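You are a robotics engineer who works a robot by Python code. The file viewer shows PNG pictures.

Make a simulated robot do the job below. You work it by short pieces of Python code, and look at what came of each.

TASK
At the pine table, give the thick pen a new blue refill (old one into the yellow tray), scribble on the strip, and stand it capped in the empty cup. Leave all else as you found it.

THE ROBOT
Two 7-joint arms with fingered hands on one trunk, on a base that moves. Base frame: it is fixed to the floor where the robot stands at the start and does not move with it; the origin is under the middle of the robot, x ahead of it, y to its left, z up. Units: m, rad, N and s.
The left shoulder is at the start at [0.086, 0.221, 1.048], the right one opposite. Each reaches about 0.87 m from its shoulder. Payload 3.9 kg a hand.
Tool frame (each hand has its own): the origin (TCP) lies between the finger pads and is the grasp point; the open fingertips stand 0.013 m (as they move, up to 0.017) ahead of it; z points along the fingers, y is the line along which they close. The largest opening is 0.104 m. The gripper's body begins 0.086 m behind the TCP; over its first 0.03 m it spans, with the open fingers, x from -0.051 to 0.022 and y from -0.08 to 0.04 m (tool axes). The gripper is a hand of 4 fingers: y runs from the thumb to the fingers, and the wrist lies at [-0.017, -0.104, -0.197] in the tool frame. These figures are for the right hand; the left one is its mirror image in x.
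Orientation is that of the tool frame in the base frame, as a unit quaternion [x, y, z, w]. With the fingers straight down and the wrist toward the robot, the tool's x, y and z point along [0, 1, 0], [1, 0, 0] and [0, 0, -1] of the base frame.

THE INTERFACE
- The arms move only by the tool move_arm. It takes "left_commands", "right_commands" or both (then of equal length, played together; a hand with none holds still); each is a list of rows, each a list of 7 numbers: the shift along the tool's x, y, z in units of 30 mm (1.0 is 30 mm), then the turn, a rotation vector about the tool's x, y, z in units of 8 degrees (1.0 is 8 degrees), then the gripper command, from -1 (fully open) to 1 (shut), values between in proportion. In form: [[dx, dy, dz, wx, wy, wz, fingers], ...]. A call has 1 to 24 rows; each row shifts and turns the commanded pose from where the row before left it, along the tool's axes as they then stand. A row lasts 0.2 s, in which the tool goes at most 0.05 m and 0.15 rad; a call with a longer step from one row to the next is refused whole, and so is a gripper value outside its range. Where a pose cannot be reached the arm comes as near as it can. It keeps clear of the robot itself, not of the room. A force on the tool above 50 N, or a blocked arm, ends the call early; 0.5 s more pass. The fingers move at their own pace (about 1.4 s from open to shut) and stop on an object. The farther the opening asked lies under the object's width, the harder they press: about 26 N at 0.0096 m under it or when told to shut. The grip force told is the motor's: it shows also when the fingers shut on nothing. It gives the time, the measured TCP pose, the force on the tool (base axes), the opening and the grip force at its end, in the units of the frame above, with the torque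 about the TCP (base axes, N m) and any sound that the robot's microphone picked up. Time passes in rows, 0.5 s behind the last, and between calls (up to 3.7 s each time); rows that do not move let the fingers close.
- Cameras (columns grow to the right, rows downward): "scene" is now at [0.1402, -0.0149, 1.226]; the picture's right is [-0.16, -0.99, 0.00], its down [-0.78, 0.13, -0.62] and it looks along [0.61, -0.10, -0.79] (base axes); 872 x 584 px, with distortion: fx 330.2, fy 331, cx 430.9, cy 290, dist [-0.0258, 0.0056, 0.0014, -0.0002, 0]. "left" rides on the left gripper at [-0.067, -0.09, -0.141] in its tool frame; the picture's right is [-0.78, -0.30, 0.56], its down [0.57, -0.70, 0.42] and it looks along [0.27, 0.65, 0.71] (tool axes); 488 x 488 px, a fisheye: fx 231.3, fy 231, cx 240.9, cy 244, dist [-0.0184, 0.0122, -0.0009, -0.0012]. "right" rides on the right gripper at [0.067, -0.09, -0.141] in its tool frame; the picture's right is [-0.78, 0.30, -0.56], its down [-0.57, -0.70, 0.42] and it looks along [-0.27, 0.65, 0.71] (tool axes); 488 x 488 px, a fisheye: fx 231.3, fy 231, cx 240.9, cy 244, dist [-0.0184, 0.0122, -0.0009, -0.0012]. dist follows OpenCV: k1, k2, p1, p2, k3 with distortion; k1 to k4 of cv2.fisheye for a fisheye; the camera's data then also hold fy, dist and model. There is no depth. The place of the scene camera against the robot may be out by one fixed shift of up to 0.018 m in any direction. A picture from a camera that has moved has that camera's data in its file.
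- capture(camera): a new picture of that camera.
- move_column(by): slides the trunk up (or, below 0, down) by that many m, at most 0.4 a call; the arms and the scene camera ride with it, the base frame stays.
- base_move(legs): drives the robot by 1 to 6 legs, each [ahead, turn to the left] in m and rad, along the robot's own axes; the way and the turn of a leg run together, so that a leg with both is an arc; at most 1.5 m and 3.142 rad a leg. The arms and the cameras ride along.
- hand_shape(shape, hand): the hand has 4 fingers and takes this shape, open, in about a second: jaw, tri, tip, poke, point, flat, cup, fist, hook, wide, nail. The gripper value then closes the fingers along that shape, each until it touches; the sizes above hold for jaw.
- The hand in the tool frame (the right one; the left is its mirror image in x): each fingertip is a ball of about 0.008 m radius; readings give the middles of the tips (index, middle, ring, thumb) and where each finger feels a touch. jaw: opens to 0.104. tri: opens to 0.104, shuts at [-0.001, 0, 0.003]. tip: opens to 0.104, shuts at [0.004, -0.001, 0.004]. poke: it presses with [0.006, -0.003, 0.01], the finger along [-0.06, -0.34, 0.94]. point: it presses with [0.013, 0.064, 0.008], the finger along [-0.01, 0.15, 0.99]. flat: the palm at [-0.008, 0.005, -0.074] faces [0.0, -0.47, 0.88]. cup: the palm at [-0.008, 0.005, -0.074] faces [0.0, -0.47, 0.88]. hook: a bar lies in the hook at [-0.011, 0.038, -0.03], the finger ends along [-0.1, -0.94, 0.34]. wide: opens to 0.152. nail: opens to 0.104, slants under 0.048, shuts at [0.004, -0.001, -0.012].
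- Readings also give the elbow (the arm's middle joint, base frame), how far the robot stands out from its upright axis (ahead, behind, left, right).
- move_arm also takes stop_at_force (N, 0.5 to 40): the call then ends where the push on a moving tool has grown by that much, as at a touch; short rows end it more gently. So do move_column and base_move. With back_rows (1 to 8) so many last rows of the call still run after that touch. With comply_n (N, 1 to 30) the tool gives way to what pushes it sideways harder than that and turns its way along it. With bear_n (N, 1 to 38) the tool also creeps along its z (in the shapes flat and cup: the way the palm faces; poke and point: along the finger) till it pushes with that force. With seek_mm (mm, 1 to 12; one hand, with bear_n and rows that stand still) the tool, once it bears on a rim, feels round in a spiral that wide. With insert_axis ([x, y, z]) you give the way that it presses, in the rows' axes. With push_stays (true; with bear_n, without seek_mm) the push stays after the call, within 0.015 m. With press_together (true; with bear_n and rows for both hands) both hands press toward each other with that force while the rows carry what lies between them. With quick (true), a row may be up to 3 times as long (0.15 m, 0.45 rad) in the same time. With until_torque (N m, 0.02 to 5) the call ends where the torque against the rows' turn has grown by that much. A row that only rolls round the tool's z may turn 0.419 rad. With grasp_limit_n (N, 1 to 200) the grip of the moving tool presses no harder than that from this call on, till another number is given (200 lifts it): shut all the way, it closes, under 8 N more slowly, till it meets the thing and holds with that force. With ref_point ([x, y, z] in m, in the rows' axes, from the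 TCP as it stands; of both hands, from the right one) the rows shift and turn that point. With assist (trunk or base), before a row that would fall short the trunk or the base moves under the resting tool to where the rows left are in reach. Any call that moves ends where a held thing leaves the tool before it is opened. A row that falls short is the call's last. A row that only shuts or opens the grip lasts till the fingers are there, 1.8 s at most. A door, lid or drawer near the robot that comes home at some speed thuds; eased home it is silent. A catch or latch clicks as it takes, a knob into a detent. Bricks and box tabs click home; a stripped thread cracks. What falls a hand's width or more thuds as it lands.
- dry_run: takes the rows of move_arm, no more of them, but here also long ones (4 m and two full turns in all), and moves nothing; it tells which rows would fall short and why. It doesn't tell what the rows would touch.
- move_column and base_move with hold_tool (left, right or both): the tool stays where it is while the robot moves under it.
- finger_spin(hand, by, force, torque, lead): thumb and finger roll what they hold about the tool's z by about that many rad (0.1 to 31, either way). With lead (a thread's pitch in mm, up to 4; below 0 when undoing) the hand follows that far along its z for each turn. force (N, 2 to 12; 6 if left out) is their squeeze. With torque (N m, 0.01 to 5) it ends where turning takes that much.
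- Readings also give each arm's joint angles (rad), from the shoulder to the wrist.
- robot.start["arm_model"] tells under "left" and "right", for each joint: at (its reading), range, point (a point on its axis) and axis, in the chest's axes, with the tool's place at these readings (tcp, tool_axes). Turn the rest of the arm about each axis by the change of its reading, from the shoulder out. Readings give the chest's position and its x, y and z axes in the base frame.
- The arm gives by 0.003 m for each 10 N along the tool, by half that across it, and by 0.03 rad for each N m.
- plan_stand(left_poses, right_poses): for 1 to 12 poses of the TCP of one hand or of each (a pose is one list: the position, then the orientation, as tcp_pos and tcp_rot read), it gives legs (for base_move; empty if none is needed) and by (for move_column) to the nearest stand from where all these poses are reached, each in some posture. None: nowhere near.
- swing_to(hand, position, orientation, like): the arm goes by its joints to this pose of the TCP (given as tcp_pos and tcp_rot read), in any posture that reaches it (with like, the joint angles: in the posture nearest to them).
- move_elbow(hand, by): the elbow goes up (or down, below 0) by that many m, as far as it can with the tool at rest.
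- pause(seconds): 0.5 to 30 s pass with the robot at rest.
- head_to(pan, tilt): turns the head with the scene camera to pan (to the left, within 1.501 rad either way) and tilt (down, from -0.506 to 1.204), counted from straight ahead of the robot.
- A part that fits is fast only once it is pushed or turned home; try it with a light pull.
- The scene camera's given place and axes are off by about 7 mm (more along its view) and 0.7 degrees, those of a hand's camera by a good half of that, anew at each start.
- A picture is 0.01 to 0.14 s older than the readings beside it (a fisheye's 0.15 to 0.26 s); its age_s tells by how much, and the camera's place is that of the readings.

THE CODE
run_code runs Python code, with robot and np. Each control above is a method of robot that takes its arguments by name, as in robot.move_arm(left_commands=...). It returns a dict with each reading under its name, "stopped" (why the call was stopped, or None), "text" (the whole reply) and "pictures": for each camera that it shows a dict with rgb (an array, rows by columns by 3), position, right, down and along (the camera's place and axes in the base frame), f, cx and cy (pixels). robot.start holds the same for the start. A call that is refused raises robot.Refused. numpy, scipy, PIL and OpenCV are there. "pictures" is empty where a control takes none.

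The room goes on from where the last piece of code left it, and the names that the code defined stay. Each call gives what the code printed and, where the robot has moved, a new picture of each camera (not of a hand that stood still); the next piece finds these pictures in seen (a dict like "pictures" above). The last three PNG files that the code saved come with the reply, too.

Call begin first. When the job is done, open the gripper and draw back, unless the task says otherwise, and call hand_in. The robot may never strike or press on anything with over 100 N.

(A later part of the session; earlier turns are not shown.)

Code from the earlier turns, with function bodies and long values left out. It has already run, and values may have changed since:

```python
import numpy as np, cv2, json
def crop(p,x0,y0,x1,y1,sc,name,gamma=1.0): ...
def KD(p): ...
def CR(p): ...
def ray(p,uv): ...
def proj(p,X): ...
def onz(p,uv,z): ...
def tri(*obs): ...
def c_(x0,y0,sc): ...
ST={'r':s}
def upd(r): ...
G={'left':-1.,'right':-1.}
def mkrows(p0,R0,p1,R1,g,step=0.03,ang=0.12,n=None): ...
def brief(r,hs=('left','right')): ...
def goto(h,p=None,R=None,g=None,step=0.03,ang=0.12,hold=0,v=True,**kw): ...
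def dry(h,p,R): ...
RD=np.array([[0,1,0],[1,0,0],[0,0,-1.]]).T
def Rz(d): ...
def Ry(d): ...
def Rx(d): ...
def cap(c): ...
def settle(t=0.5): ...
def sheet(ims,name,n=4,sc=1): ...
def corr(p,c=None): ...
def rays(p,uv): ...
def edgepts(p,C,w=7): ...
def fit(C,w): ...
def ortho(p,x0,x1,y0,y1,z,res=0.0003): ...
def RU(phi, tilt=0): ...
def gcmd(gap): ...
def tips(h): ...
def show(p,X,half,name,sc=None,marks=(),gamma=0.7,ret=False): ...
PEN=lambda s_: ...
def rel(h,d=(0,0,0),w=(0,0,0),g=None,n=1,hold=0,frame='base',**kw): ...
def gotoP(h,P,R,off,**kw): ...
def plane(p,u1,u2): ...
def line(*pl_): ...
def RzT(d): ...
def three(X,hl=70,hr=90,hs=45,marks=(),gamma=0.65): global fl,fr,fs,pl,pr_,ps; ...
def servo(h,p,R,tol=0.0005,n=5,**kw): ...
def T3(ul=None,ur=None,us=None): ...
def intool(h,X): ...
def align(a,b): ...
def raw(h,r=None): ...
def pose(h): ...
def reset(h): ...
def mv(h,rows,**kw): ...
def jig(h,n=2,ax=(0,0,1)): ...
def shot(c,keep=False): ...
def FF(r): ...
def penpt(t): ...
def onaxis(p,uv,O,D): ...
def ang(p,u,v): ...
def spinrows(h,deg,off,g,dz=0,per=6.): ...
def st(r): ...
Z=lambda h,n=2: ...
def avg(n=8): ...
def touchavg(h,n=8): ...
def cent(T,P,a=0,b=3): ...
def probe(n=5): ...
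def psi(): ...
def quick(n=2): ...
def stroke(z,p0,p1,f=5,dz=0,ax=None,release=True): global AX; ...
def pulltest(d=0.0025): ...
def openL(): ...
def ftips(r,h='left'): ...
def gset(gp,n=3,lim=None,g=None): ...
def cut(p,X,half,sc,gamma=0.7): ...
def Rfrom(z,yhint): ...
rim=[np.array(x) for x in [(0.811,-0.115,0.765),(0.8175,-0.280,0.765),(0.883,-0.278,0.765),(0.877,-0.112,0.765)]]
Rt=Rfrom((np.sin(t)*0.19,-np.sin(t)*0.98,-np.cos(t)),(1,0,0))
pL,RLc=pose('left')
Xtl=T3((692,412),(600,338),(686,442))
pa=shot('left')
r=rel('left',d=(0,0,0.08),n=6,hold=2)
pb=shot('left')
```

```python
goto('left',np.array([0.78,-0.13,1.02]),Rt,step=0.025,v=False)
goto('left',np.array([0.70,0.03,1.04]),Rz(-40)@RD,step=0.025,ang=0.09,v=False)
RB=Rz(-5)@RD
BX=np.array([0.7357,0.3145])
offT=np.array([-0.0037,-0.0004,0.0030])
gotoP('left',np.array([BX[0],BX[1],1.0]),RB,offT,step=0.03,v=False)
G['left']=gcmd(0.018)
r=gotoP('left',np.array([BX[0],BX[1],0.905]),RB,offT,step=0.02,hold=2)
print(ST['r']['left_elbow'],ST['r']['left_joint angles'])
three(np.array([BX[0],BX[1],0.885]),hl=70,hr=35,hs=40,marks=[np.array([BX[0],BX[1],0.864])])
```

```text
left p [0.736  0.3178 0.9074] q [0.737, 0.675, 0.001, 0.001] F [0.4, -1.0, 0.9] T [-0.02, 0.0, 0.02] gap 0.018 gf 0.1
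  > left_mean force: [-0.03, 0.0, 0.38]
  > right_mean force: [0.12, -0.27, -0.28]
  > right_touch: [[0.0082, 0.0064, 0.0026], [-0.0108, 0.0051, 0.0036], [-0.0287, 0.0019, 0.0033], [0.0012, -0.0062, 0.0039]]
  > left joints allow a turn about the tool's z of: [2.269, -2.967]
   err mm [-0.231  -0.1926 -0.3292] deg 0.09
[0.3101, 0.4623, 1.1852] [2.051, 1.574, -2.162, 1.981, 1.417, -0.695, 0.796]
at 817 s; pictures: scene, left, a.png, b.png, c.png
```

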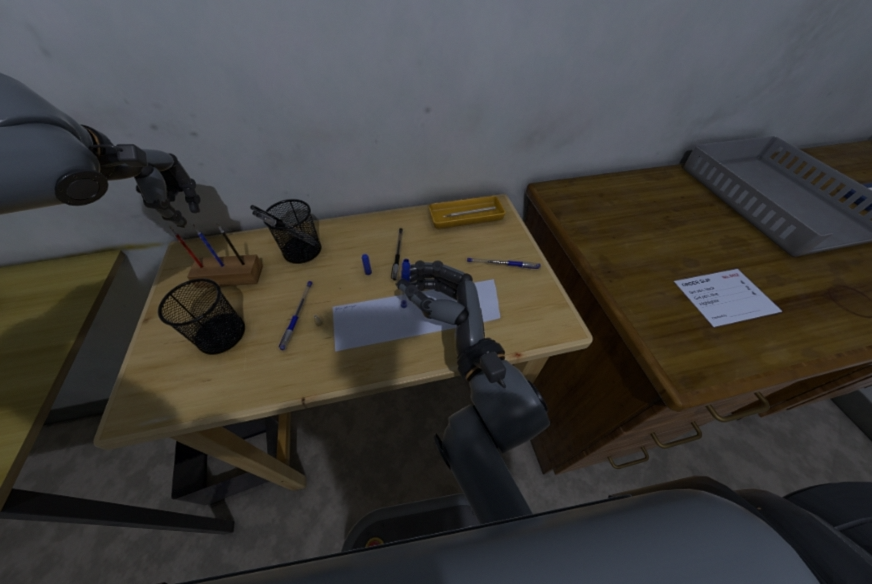

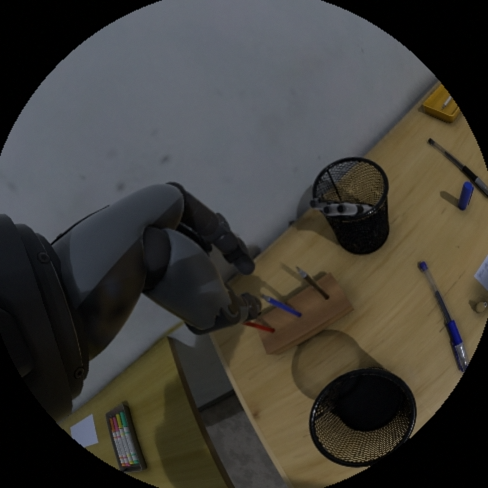

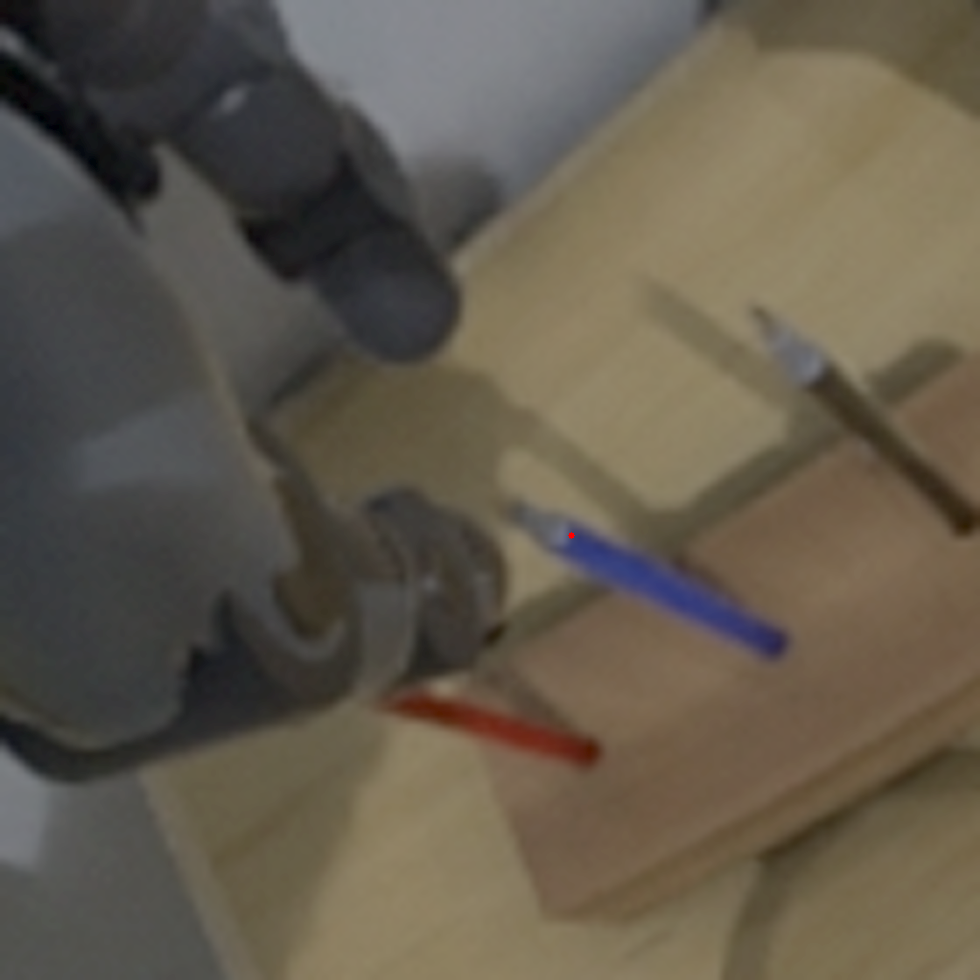

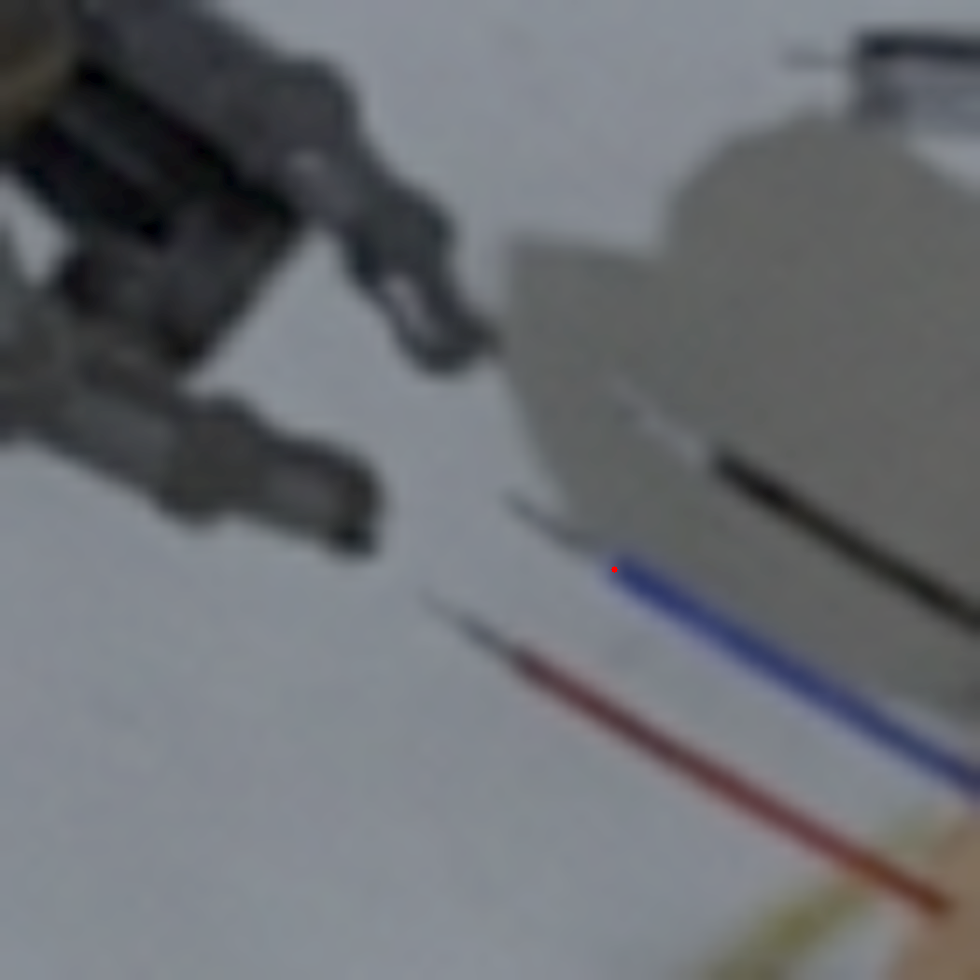

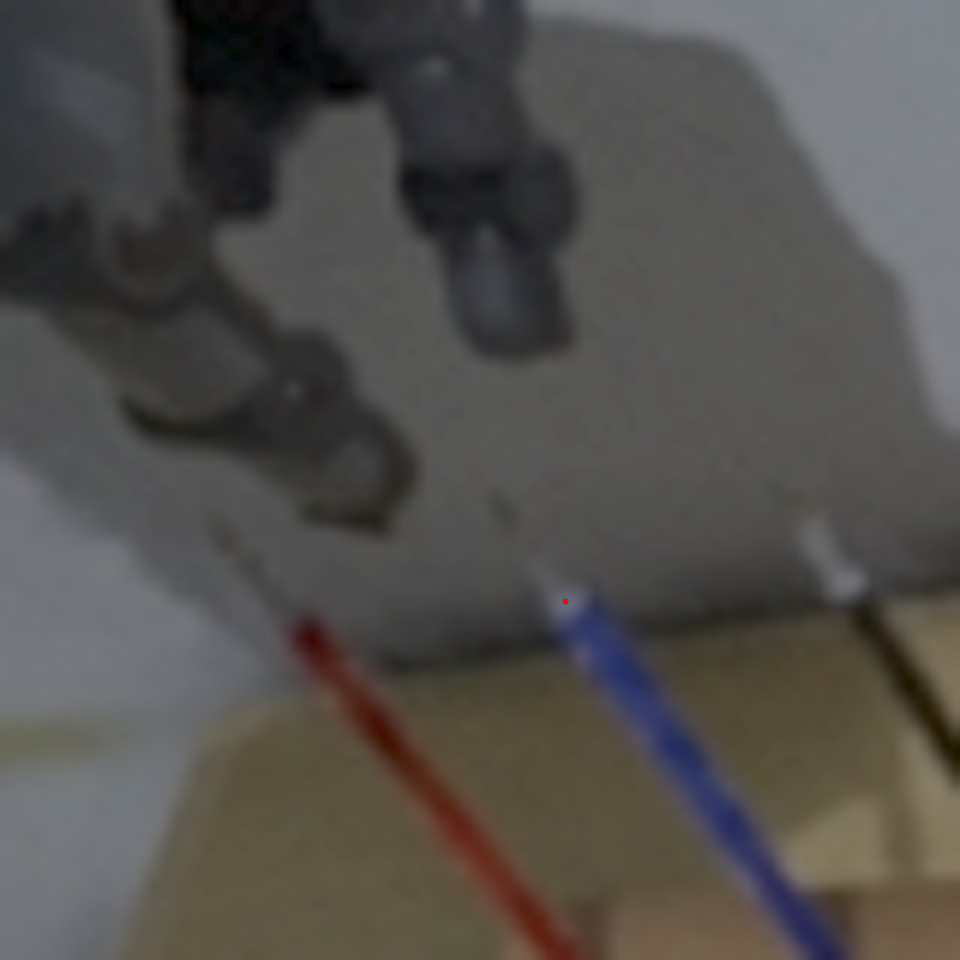

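```python
I_=T3((398,302),(440,335),(510,310))[0];Th_=T3((437,592),(340,500),(358,468))[0]
tb=T3((564,537),(615,565),(568,600));tp=T3((508,500),(503,490),(495,495))
pL,RLc=pose('left')
for nm,X_ in dict(I=I_,Th=Th_,mid=(I_+Th_)/2,tube=tb[0],tp=tp[0]).items(): print(nm,X_.round(4),(RLc.T@(X_-pL)).round(4))
r=rel('left',d=(0,0,-0.034),n=8,hold=2,stop_at_force=2);print(r['stopped'],pose('left')[0])
three(np.array([BX[0],BX[1],0.871]),hl=35,hr=22,hs=22)
```

```text
I [0.7501 0.3059 0.9053] [-0.0108  0.0149  0.0024]
Th [0.7176 0.3168 0.9052] [-0.0028 -0.0184  0.0024]
mid [0.7338 0.3113 0.9053] [-0.0068 -0.0018  0.0024]
tube [0.7365 0.315  0.8638] [-0.003   0.0005  0.0439]
tp [0.7342 0.3126 0.885 ] [-0.0055 -0.0016  0.0226]
None [0.7362 0.318  0.8737]
at 819 s; pictures: scene, left, a.png, b.png, c.png
```

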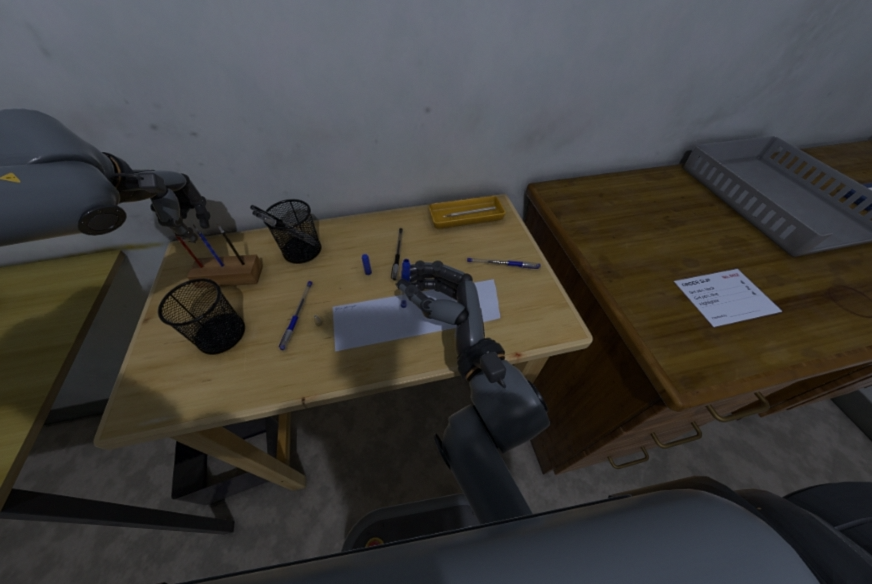

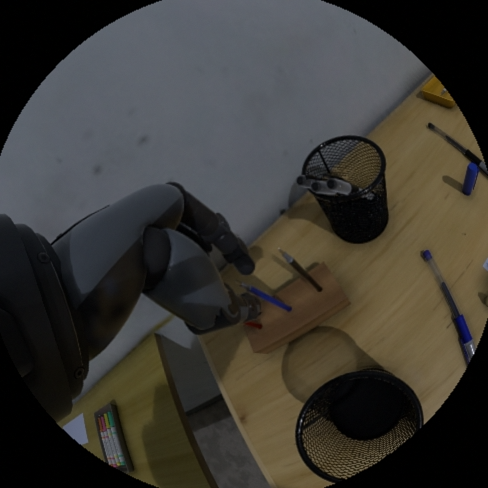

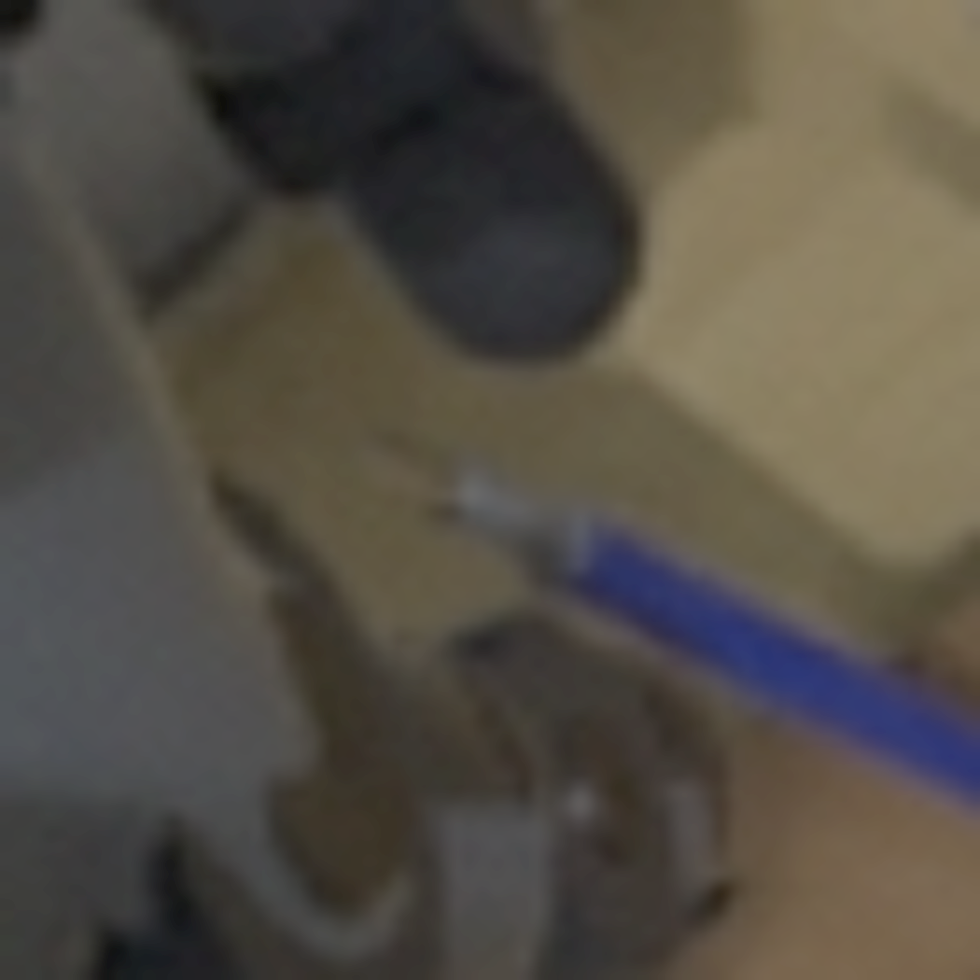

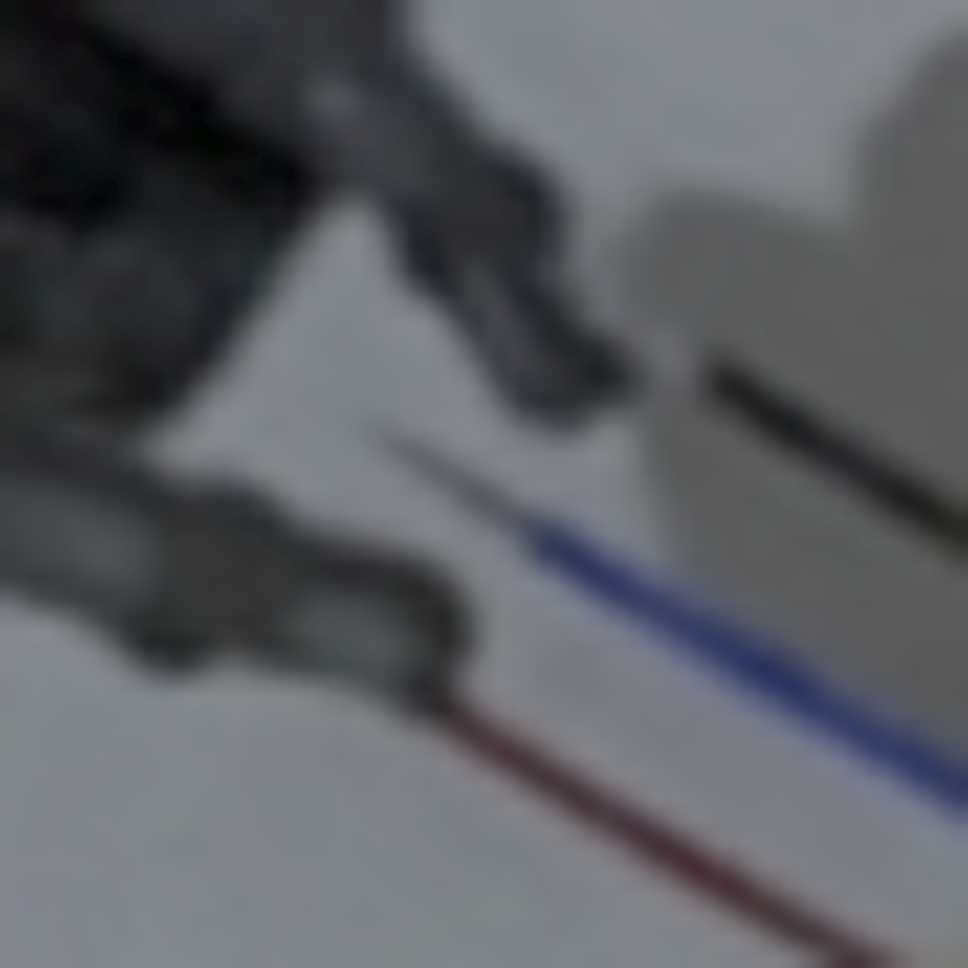

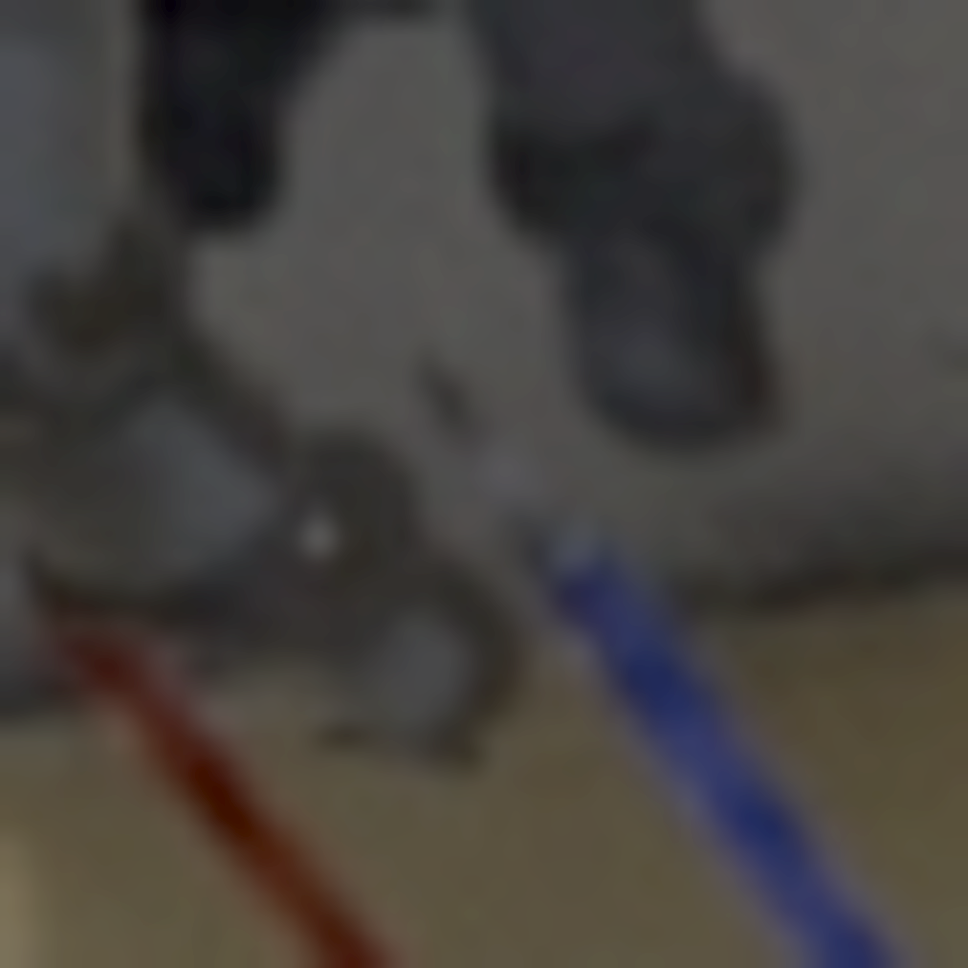

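```python
I_=T3((522,250),(555,365),(670,365));Th_=T3((597,795),(400,630),(425,655))
tb=T3((568,548),(540,540),(567,553));tp=T3((385,448),(365,422),(422,362))
print(I_[1],Th_[1],tb[1],tp[1])
pL,RLc=pose('left')
for nm,X_ in dict(I=I_[0],Th=Th_[0],mid=(I_[0]+Th_[0])/2,tube=tb[0],tp=tp[0]).items(): print(nm,X_.round(4),(RLc.T@(X_-pL)).round(4))
```

```text
[1.2 1.2 0.7] [0.9 0.7 1.4] [0.8 0.3 0.8] [1.1 1.1 0.3]
I [0.7483 0.3054 0.8718] [-0.0115  0.0132  0.0019]
Th [0.7158 0.3155 0.8726] [-0.0043 -0.02    0.001 ]
mid [0.7321 0.3104 0.8722] [-0.0079 -0.0034  0.0015]
tube [0.7349 0.3138 0.8647] [-0.0043 -0.0009  0.009 ]
tp [0.7333 0.3127 0.8855] [-0.0056 -0.0023 -0.0117]
at 819 s; pictures: none, as the robot has not moved
```

```python
rel('left',d=(0.003,0.0018,0.0015),frame='tool',n=3,hold=1)
gset(0.009,lim=4)
three(np.array([BX[0],BX[1],0.871]),hl=30,hr=18,hs=18)
```

```text
g 0.827 gap 0.012 gf 4.4 ['left_mean force: [0.17, 0.0, -0.27]', 'left_fingertips: [[-0.0073, 0.0088, 0.0028], [0.0112, -0.0026, -0.0528], [0.0301, -0.0062, -0.0611], [-0.0016, -0.0098, 0.0011]]']
at 822 s; pictures: scene, left, a.png, b.png, c.png
```

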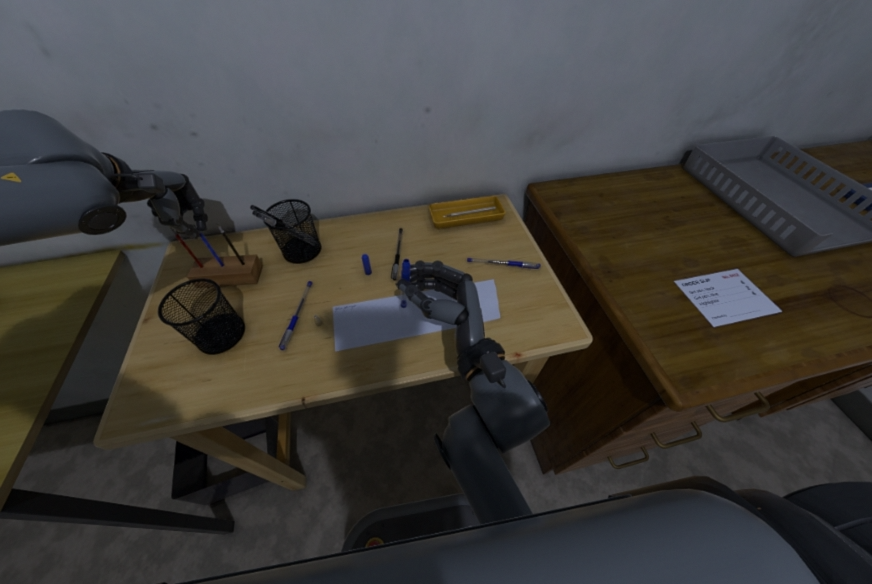

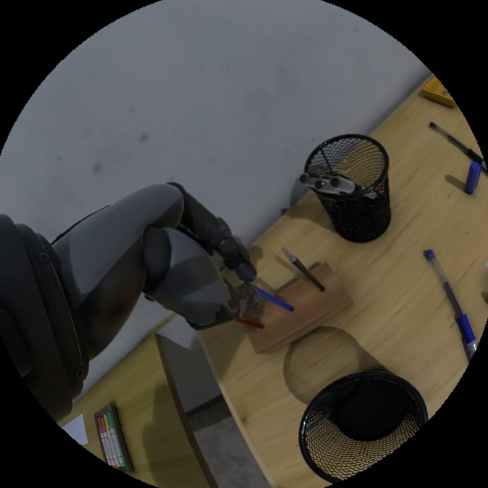

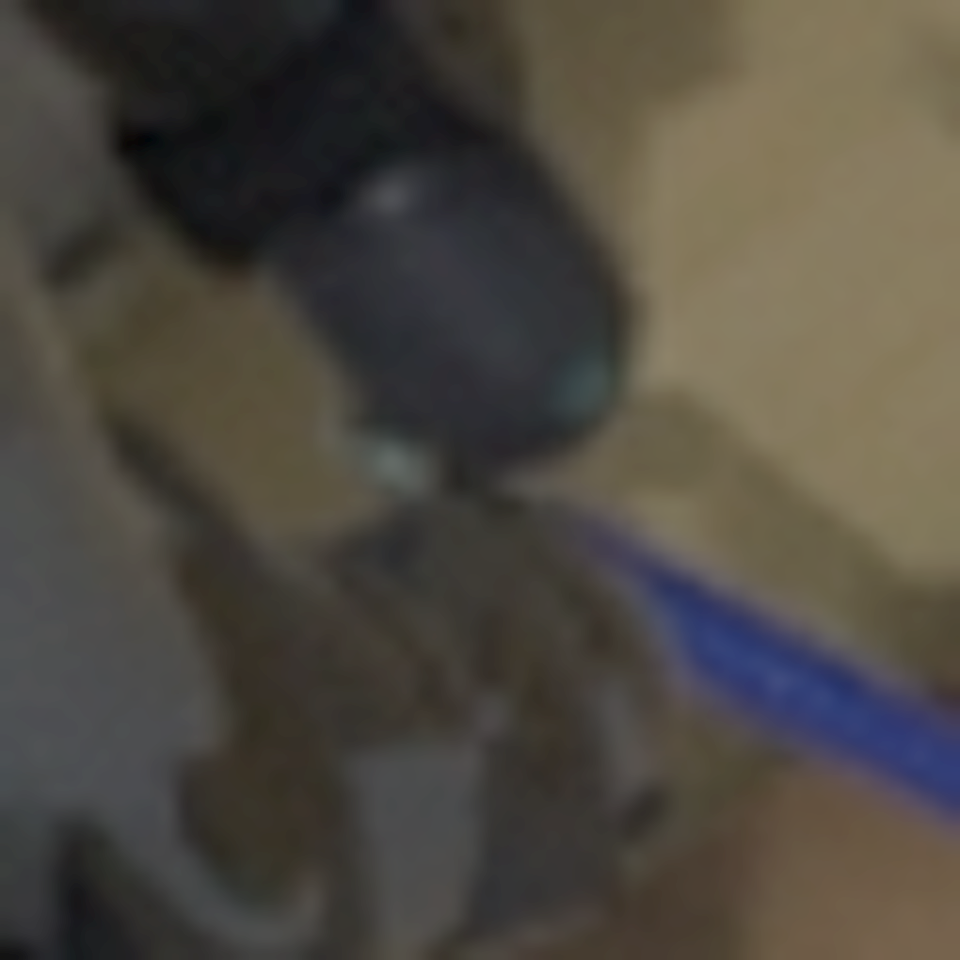

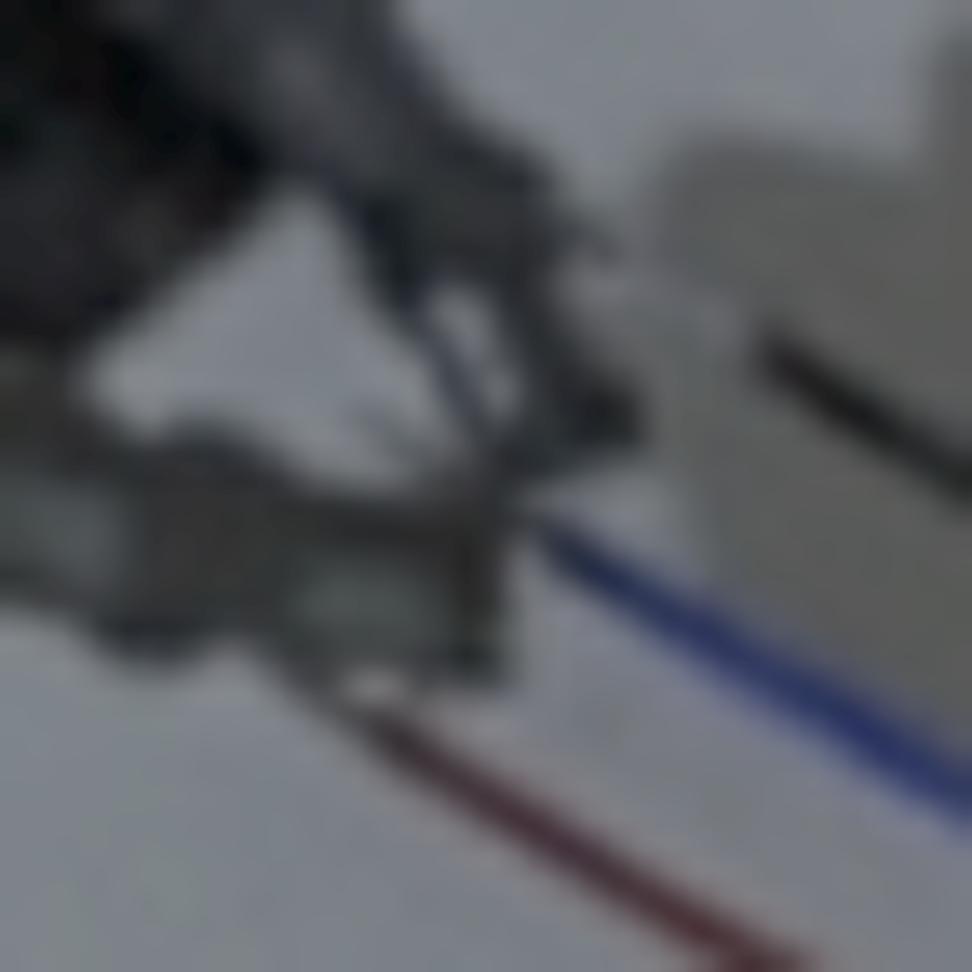

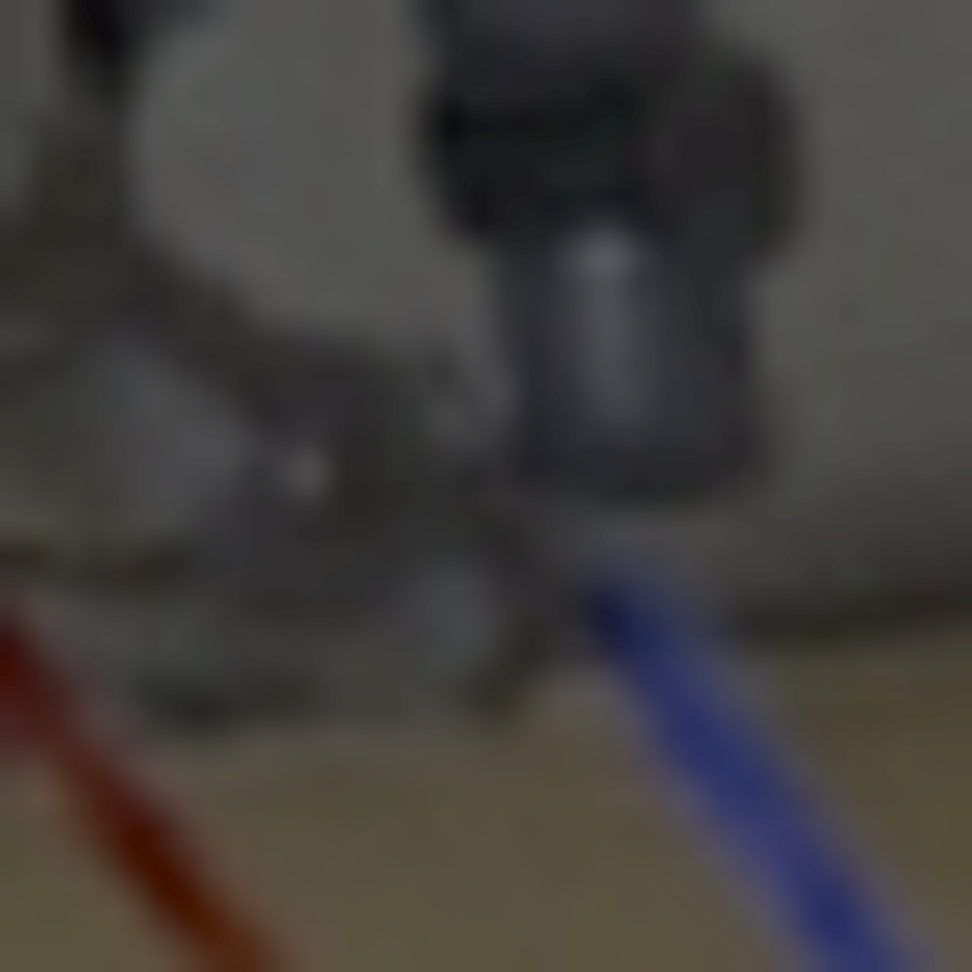

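```python
gset(0.0007,n=4); gset(0.0007,n=2)
print(quick(3))
three(np.array([BX[0],BX[1],0.871]),hl=30,hr=18,hs=18)
```

```text
g 0.987 gap 0.0059 gf 4.2 ['left_mean force: [0.09, -0.03, 0.0]', 'left_fingertips: [[-0.0068, 0.0068, 0.0026], [0.0112, -0.0026, -0.0528], [0.0301, -0.0062, -0.0611], [0.0002, -0.0088, 0.0023]]', 'left_touch: [[-0.0044, 0.0005, 0.0038], -, -, [-0.0033, -0.0022, 0.0026]]']
g 0.987 gap 0.0058 gf 3.8 ['left_mean force: [-0.4, -0.21, 0.14]', 'left_fingertips: [[-0.0068, 0.0068, 0.0026], [0.0112, -0.0026, -0.0528], [0.0301, -0.0062, -0.0611], [0.0002, -0.008, 0.0023]]', 'left_touch: [[-0.0037, 0.0014, 0.0036], -, -, [-0.0023, -0.0029, 0.002]]']
(array([ 0.0367, -0.0133,  0.3583]), np.float64(0.001666666666666667), 2)
at 825 s; pictures: scene, left, a.png, b.png, c.png
```

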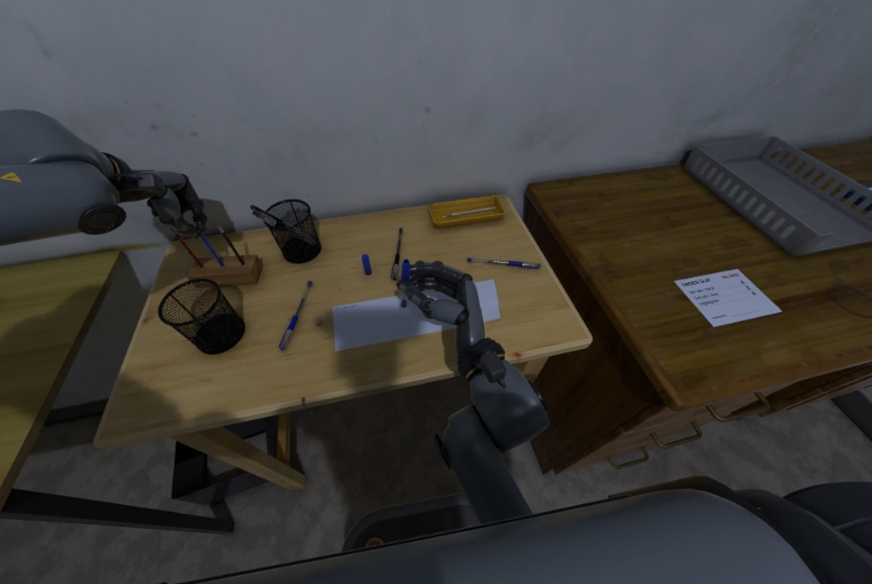

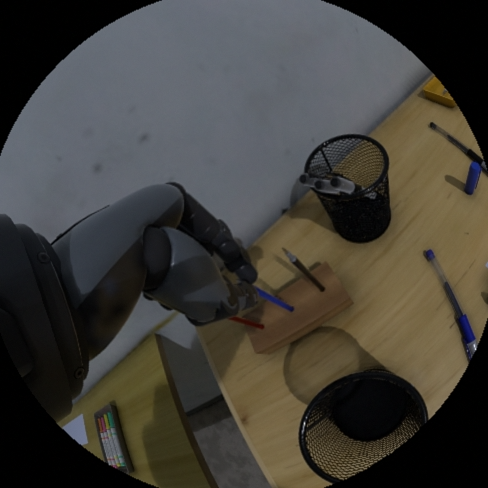

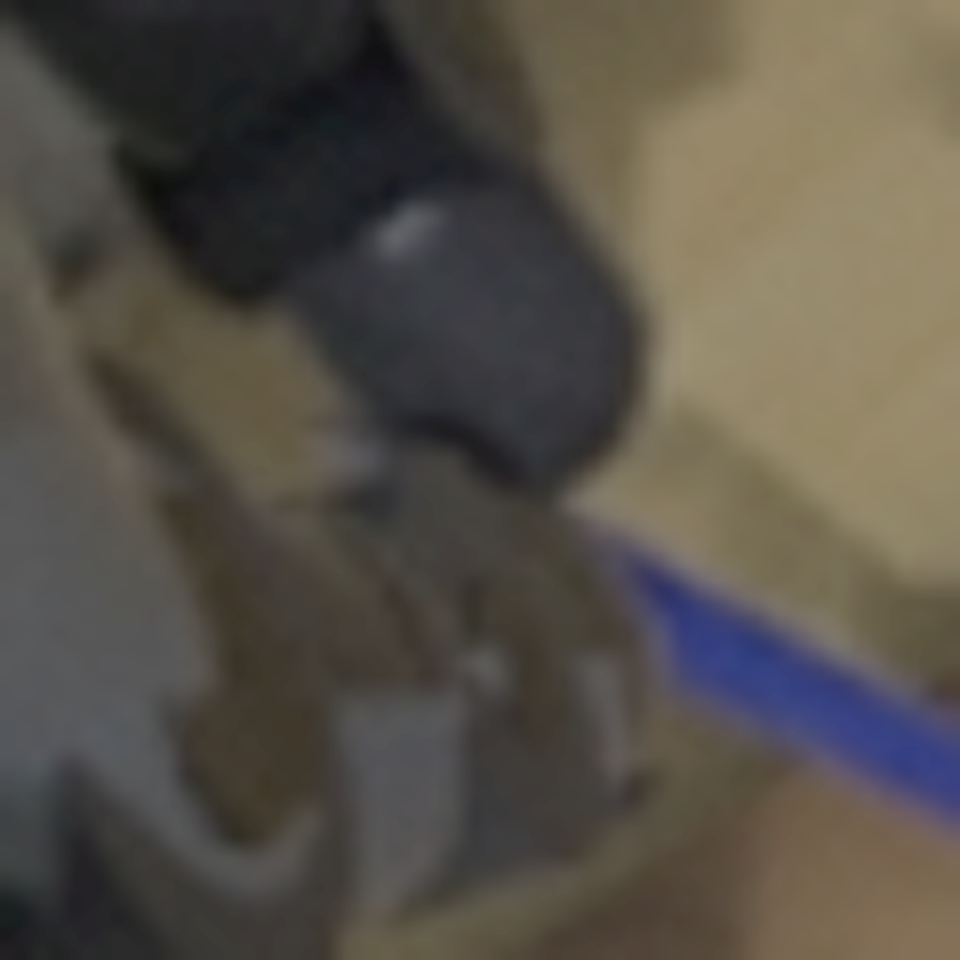

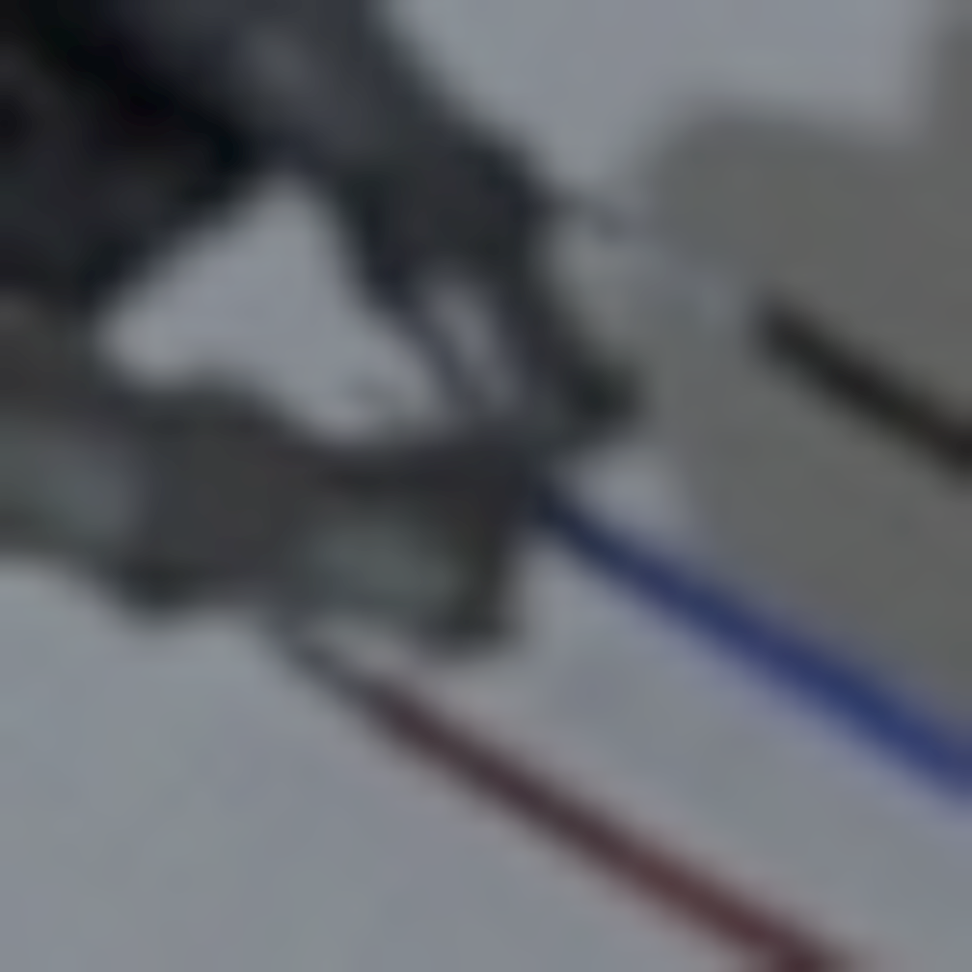

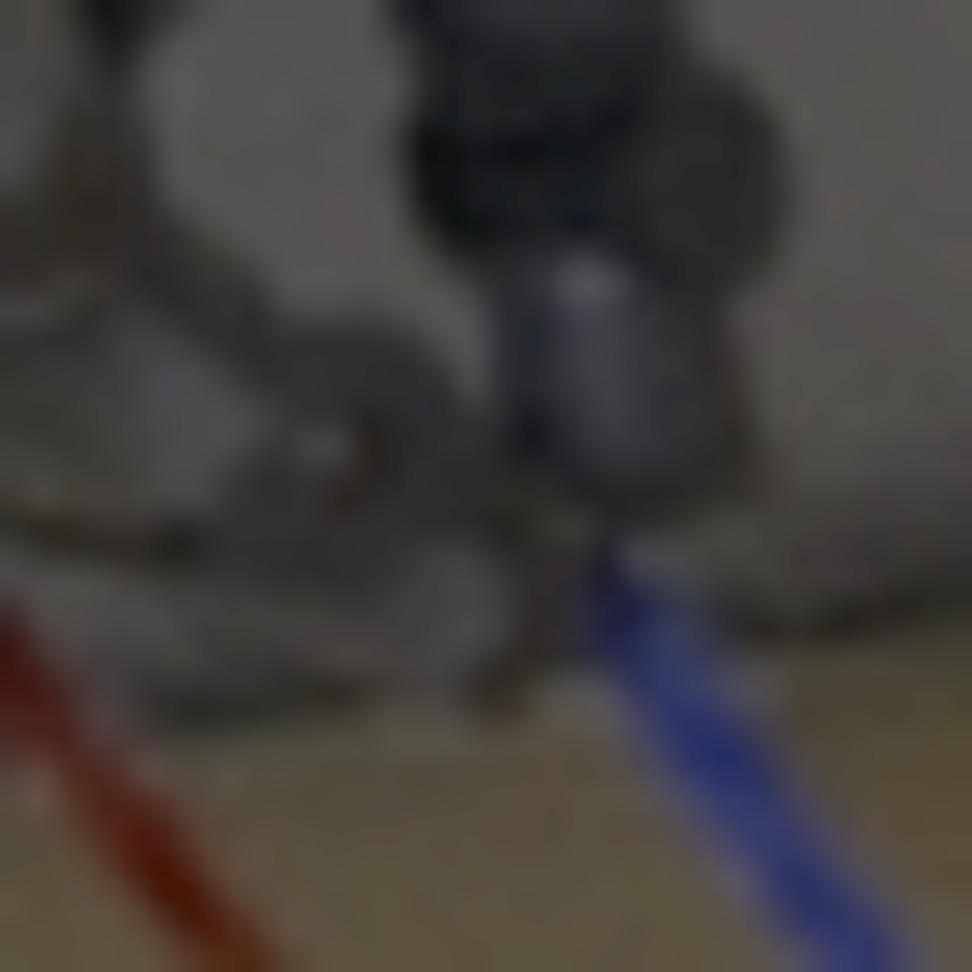

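```python
NEWGRIP=pose('left')
for dz,n in ((0.004,3),(0.012,4),(0.016,4),(0.02,4)):
    r=rel('left',d=(0,0,dz),n=n,hold=1,stop_at_force=2.5)
    print(r['stopped'],quick(2))
    if r['stopped']: break
three(np.array([BX[0],BX[1],0.86]),hl=60,hr=50,hs=50)
```

```text
None (array([-0.12  ,  0.18  ,  0.1725]), np.float64(-0.005), 2)
None (array([0.12  , 0.0875, 0.065 ]), np.float64(-0.004999999999999999), 2)
None (array([-0.265 , -0.0925,  0.1025]), np.float64(0.005000000000000001), 2)
None (array([ 0.1725,  0.09  , -0.155 ]), np.float64(-0.015), 2)
at 834 s; pictures: scene, left, a.png, b.png, c.png
```

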